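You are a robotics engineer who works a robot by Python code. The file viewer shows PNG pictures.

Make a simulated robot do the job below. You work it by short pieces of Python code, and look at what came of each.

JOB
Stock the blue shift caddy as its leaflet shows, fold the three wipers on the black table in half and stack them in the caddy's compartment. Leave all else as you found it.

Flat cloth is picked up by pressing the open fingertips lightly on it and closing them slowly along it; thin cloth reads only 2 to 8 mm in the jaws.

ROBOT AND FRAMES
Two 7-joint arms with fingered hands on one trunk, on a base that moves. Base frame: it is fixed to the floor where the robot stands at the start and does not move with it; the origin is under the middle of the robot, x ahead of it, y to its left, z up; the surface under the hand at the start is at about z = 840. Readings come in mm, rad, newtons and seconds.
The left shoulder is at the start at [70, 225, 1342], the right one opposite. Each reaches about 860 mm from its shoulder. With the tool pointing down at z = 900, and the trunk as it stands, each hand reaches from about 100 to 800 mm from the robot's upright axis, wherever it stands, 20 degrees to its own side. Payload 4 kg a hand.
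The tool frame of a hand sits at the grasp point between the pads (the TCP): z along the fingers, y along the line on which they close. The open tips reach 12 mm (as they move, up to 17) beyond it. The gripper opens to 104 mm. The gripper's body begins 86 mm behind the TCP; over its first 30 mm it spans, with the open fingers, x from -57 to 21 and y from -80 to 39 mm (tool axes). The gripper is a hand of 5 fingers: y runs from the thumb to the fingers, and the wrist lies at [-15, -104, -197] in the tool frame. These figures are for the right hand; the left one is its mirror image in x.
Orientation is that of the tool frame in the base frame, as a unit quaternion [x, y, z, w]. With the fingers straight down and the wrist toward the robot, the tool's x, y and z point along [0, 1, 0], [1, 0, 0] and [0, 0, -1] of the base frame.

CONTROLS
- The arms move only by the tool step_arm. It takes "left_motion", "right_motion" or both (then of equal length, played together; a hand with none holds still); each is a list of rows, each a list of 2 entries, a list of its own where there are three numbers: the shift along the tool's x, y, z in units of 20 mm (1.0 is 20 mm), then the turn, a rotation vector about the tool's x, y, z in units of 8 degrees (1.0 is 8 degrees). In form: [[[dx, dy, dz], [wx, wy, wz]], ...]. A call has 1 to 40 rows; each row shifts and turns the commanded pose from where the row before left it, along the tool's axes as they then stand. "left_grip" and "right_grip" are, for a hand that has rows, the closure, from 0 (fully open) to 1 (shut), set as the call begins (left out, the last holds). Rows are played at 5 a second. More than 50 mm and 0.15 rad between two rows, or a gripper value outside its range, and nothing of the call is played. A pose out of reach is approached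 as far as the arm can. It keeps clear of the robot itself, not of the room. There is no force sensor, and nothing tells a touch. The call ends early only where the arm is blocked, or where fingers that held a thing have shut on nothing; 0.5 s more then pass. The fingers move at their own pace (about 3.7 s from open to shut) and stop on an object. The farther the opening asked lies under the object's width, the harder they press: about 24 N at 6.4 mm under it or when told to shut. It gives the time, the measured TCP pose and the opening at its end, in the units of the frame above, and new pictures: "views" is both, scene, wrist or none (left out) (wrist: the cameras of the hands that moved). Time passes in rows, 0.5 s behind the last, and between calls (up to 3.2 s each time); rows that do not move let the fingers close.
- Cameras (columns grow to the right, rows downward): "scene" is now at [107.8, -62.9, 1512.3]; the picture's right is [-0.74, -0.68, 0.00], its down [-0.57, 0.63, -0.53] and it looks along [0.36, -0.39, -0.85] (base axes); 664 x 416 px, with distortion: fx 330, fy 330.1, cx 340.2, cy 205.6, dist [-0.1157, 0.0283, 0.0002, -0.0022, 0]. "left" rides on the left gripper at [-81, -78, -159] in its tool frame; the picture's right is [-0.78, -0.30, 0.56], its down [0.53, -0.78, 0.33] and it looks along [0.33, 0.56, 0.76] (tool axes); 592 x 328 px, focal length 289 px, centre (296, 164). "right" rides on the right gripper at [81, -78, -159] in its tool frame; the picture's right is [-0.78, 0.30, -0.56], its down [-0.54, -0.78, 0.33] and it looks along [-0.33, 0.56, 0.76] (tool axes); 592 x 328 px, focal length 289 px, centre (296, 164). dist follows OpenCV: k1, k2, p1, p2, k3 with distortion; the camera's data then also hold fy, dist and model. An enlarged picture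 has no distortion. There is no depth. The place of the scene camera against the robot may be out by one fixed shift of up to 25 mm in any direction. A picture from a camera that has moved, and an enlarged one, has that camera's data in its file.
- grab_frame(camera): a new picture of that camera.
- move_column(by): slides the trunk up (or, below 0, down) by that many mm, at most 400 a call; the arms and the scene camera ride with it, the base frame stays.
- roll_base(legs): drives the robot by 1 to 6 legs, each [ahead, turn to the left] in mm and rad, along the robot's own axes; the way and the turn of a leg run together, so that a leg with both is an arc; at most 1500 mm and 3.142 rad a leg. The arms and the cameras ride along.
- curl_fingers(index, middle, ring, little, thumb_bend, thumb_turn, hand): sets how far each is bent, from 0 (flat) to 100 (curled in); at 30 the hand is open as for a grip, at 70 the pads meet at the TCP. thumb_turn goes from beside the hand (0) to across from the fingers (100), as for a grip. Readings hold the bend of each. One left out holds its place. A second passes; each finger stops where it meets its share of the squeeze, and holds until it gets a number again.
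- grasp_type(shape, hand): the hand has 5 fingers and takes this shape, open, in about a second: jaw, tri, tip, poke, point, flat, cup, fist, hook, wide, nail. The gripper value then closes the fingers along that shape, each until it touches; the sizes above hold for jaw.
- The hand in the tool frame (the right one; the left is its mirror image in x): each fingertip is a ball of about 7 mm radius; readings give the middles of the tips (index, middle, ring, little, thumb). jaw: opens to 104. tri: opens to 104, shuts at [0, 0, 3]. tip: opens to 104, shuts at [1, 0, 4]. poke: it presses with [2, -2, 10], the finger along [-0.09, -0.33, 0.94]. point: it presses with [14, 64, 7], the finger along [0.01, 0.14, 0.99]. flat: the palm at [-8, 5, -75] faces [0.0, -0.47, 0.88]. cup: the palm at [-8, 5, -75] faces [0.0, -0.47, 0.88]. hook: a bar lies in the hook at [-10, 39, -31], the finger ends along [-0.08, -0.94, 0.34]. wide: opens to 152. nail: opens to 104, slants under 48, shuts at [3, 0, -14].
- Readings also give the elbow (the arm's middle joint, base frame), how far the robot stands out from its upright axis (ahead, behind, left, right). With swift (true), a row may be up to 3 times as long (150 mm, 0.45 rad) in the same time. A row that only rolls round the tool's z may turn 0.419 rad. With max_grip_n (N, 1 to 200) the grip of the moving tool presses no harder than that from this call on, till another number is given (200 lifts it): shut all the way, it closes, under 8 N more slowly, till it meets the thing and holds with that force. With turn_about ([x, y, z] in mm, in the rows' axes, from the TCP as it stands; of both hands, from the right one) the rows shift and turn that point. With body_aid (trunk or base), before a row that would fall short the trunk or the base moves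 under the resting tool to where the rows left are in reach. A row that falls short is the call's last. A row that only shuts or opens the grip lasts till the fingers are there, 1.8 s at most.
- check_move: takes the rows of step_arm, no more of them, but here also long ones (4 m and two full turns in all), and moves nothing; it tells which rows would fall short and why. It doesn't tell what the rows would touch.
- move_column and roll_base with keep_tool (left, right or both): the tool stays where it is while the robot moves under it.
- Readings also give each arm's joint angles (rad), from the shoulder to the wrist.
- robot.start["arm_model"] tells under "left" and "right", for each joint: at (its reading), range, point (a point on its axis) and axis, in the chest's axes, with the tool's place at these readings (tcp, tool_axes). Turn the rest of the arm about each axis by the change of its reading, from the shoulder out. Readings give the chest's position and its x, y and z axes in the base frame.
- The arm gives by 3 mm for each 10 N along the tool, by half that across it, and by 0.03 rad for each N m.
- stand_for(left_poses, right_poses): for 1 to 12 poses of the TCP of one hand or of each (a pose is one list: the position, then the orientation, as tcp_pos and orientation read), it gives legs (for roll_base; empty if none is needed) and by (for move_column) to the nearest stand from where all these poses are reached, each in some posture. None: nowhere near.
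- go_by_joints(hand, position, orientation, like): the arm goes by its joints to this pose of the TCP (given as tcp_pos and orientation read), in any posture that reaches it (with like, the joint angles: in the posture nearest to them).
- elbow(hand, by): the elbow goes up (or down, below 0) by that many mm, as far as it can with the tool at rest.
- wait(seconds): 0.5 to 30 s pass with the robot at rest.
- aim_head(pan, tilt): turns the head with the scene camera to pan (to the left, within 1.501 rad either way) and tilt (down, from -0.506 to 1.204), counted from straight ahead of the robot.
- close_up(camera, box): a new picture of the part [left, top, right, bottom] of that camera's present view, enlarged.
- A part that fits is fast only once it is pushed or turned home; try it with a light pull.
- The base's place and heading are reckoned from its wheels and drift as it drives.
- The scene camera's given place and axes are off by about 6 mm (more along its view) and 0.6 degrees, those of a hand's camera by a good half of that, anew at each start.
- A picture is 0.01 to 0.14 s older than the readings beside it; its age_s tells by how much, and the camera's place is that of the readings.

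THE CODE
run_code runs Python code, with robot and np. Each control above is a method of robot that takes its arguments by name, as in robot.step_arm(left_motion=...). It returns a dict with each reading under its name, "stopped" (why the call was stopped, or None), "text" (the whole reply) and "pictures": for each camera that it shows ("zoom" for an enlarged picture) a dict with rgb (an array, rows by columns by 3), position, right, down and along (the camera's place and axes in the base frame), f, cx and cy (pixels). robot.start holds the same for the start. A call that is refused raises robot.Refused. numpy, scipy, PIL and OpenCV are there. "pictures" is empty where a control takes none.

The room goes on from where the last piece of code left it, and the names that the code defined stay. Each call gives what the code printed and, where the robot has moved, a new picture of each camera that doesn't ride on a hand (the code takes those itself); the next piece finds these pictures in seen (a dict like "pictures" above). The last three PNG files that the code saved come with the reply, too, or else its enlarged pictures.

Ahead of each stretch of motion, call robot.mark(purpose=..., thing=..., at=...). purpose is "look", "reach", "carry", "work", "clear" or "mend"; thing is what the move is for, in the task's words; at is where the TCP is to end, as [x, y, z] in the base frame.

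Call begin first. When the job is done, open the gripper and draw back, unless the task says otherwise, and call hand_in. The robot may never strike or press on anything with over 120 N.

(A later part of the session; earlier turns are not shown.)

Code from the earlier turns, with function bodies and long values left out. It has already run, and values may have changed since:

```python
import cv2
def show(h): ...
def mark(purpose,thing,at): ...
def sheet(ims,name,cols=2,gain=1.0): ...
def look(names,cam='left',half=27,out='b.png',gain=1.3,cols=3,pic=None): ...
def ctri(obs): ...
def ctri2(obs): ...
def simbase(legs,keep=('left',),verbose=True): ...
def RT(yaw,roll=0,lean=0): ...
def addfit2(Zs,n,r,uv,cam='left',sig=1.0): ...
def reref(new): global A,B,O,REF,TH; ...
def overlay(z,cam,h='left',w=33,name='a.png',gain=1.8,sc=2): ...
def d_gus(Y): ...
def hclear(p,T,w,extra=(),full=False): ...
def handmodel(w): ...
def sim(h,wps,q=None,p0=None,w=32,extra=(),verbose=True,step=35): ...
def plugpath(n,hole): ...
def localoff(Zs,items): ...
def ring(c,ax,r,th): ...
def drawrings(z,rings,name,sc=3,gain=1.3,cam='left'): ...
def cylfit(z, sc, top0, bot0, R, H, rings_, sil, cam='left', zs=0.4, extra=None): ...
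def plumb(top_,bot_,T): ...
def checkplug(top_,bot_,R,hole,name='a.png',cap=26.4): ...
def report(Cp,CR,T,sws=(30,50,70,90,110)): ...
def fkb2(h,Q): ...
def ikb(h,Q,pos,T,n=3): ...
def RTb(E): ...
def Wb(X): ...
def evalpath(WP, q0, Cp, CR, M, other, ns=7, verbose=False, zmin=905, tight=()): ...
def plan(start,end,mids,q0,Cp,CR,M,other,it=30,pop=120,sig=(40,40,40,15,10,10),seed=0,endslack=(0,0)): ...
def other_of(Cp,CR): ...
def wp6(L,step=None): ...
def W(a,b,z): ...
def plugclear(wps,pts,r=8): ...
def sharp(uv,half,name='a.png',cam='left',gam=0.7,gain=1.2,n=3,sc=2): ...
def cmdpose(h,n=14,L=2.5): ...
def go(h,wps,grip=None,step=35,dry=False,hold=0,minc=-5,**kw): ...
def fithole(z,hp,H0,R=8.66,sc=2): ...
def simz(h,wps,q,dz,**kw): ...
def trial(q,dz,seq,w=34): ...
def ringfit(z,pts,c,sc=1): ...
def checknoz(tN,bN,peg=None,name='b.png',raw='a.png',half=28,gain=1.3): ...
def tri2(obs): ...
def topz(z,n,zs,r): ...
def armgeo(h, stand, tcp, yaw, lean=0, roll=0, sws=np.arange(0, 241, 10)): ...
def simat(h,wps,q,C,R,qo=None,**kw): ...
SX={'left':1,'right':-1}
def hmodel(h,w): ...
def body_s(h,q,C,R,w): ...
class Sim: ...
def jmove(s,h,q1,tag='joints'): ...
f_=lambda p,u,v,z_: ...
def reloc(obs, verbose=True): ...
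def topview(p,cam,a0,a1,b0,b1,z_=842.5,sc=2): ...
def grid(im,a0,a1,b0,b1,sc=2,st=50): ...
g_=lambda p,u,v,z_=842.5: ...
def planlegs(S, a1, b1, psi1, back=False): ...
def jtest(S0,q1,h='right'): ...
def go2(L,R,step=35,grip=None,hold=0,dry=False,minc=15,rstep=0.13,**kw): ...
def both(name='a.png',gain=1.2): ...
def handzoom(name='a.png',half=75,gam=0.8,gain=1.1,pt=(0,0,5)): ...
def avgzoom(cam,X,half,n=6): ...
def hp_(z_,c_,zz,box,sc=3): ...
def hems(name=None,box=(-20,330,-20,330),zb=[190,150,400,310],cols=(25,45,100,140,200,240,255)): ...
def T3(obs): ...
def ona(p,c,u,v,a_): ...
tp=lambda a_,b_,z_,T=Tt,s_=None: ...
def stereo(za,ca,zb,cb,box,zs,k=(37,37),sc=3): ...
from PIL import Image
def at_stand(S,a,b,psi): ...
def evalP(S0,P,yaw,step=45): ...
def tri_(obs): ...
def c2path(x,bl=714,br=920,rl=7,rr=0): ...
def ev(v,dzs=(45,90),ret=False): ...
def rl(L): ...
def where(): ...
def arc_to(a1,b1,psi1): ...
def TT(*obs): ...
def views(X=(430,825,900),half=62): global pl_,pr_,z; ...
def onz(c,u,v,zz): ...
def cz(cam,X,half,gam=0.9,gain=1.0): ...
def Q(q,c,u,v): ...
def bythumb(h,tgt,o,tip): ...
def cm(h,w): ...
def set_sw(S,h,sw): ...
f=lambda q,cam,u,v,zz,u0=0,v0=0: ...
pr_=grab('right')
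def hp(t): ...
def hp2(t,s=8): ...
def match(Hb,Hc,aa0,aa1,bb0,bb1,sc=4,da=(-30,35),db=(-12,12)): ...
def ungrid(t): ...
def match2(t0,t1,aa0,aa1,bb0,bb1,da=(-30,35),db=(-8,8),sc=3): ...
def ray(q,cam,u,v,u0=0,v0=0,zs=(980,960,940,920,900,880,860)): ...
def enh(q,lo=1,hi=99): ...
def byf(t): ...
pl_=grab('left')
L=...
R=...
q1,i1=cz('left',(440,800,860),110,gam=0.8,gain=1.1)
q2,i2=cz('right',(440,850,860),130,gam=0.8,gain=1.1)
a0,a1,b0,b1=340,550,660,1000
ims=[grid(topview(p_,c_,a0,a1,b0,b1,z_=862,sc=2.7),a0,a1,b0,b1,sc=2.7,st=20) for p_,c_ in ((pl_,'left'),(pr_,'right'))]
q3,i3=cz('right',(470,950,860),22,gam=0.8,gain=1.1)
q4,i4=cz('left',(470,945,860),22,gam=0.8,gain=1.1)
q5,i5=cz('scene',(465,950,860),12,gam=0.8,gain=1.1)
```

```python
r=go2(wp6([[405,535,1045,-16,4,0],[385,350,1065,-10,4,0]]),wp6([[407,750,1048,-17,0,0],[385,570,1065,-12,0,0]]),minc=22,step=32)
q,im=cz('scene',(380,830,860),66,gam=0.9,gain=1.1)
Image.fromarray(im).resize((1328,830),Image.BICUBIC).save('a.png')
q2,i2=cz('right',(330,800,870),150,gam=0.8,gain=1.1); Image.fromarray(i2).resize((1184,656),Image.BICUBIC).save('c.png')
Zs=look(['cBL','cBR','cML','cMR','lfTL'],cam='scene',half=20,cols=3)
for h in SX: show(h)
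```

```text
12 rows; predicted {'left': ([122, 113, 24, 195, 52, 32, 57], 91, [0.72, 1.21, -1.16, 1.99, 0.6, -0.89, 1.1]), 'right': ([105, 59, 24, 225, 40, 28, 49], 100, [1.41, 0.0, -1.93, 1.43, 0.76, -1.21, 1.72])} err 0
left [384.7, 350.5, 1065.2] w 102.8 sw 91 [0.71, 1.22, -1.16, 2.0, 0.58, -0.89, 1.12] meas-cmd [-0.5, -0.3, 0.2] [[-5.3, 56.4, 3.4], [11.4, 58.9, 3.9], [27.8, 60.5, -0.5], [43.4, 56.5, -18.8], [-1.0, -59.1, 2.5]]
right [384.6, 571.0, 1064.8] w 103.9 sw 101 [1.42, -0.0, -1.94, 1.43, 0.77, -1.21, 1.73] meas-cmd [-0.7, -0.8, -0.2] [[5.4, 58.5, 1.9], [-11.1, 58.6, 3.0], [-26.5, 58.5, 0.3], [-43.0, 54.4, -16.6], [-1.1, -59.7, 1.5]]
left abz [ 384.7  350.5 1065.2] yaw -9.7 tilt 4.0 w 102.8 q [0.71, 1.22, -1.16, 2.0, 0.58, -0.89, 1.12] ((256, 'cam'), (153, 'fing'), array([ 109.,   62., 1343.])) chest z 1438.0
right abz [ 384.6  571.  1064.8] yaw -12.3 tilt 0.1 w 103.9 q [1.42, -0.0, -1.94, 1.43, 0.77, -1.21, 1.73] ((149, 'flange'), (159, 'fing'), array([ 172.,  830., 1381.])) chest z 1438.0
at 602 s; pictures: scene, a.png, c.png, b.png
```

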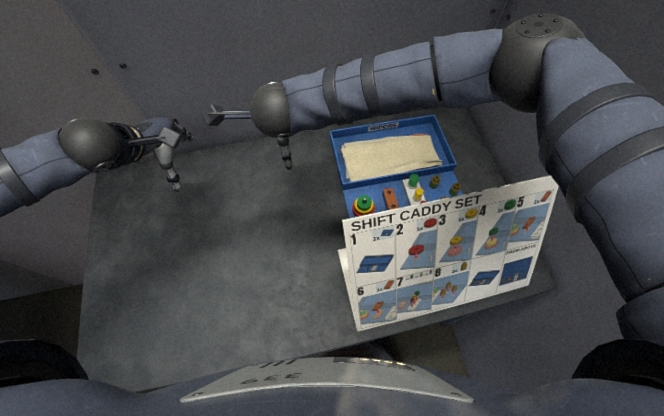

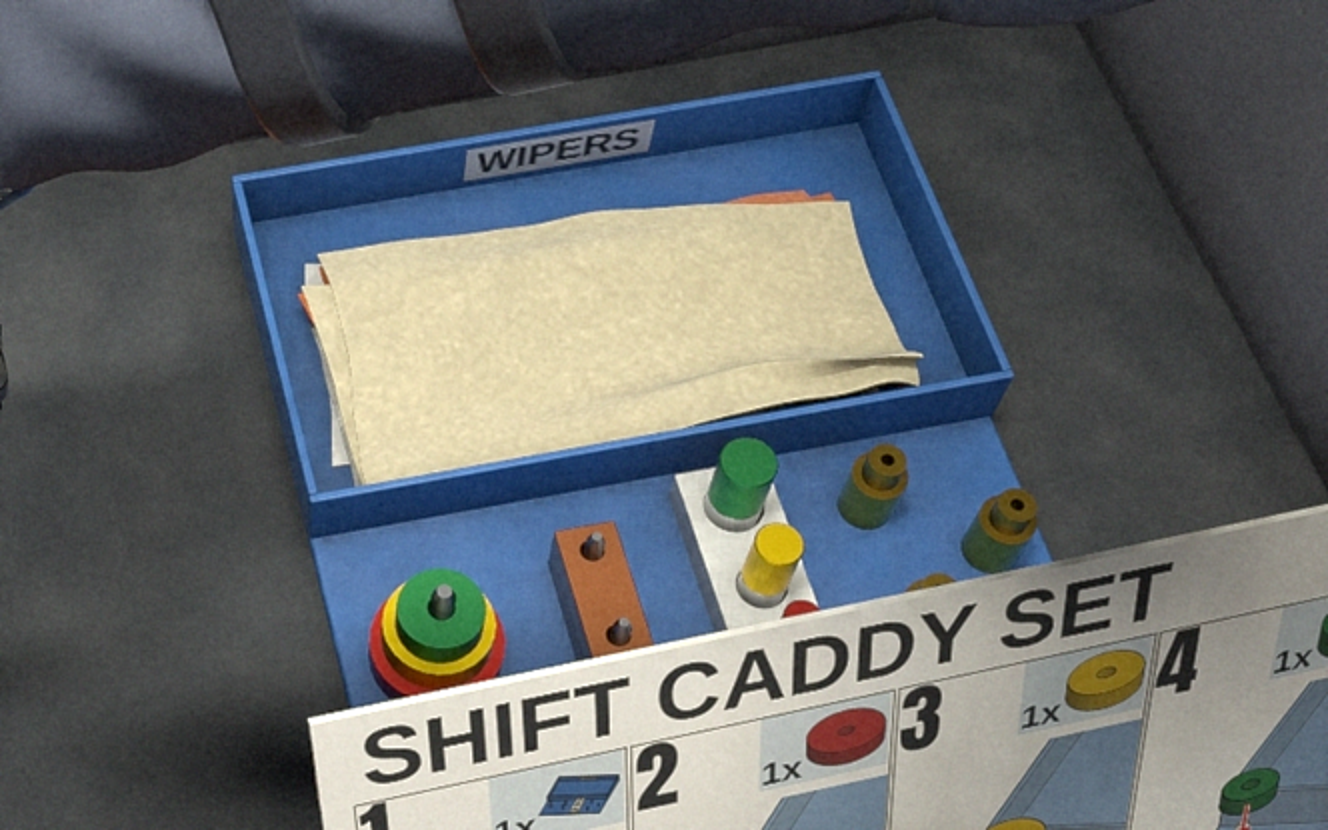

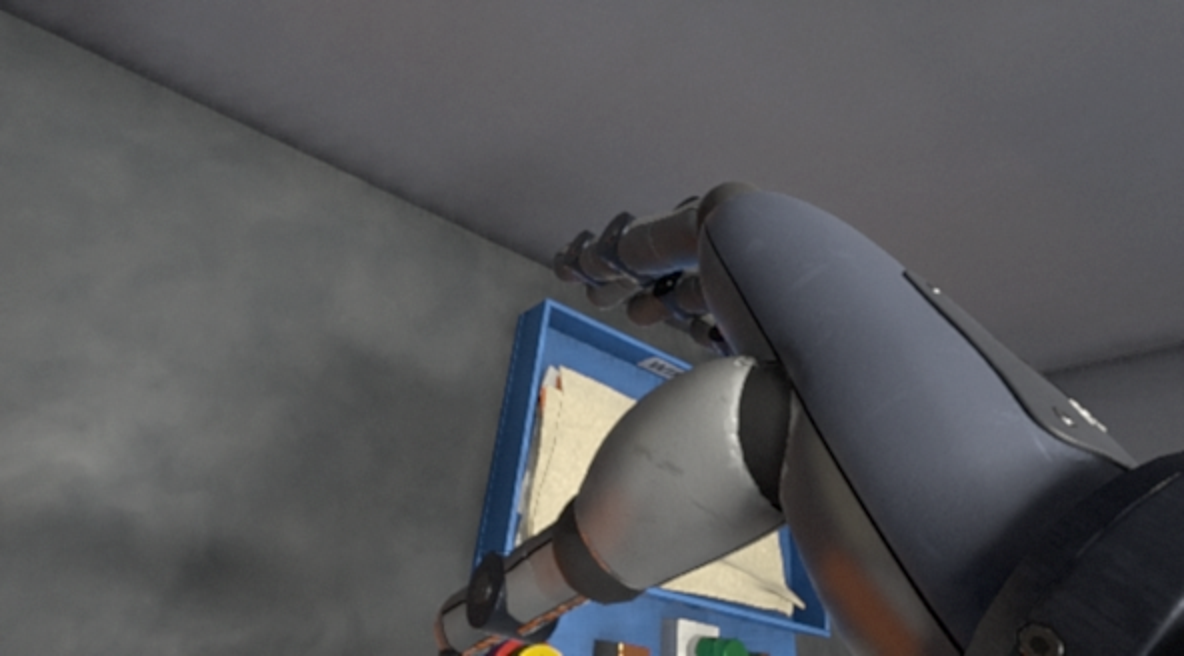

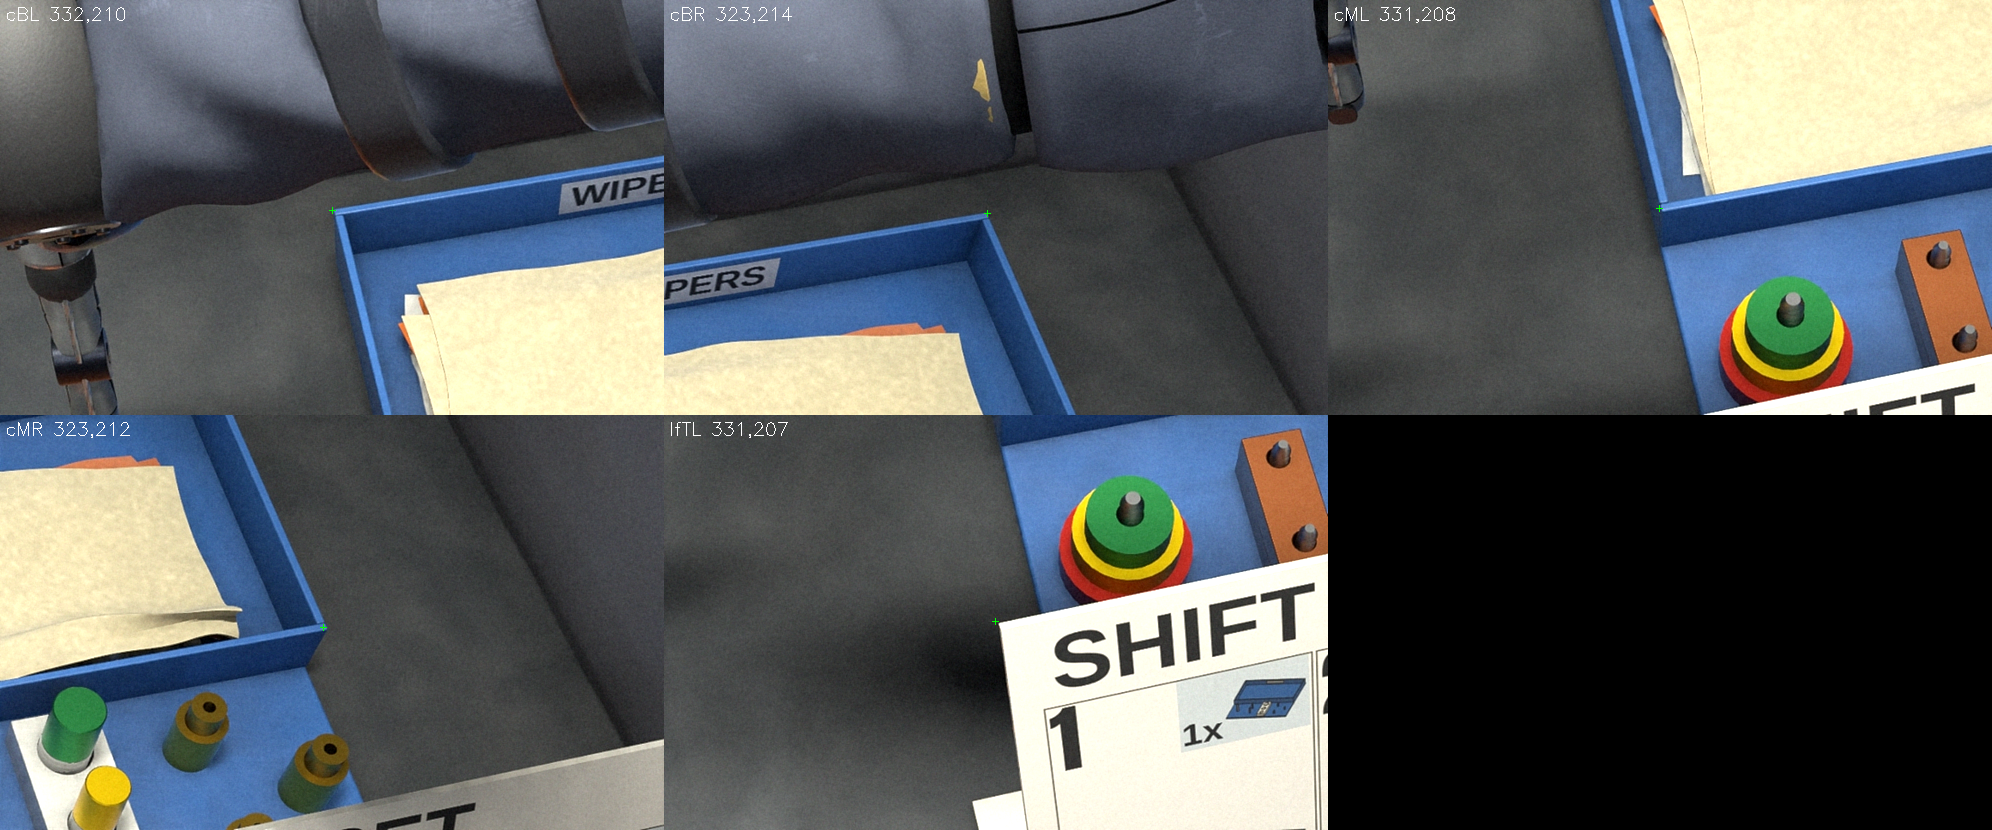

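Request:
hand_in()

```text
Handed in.
```

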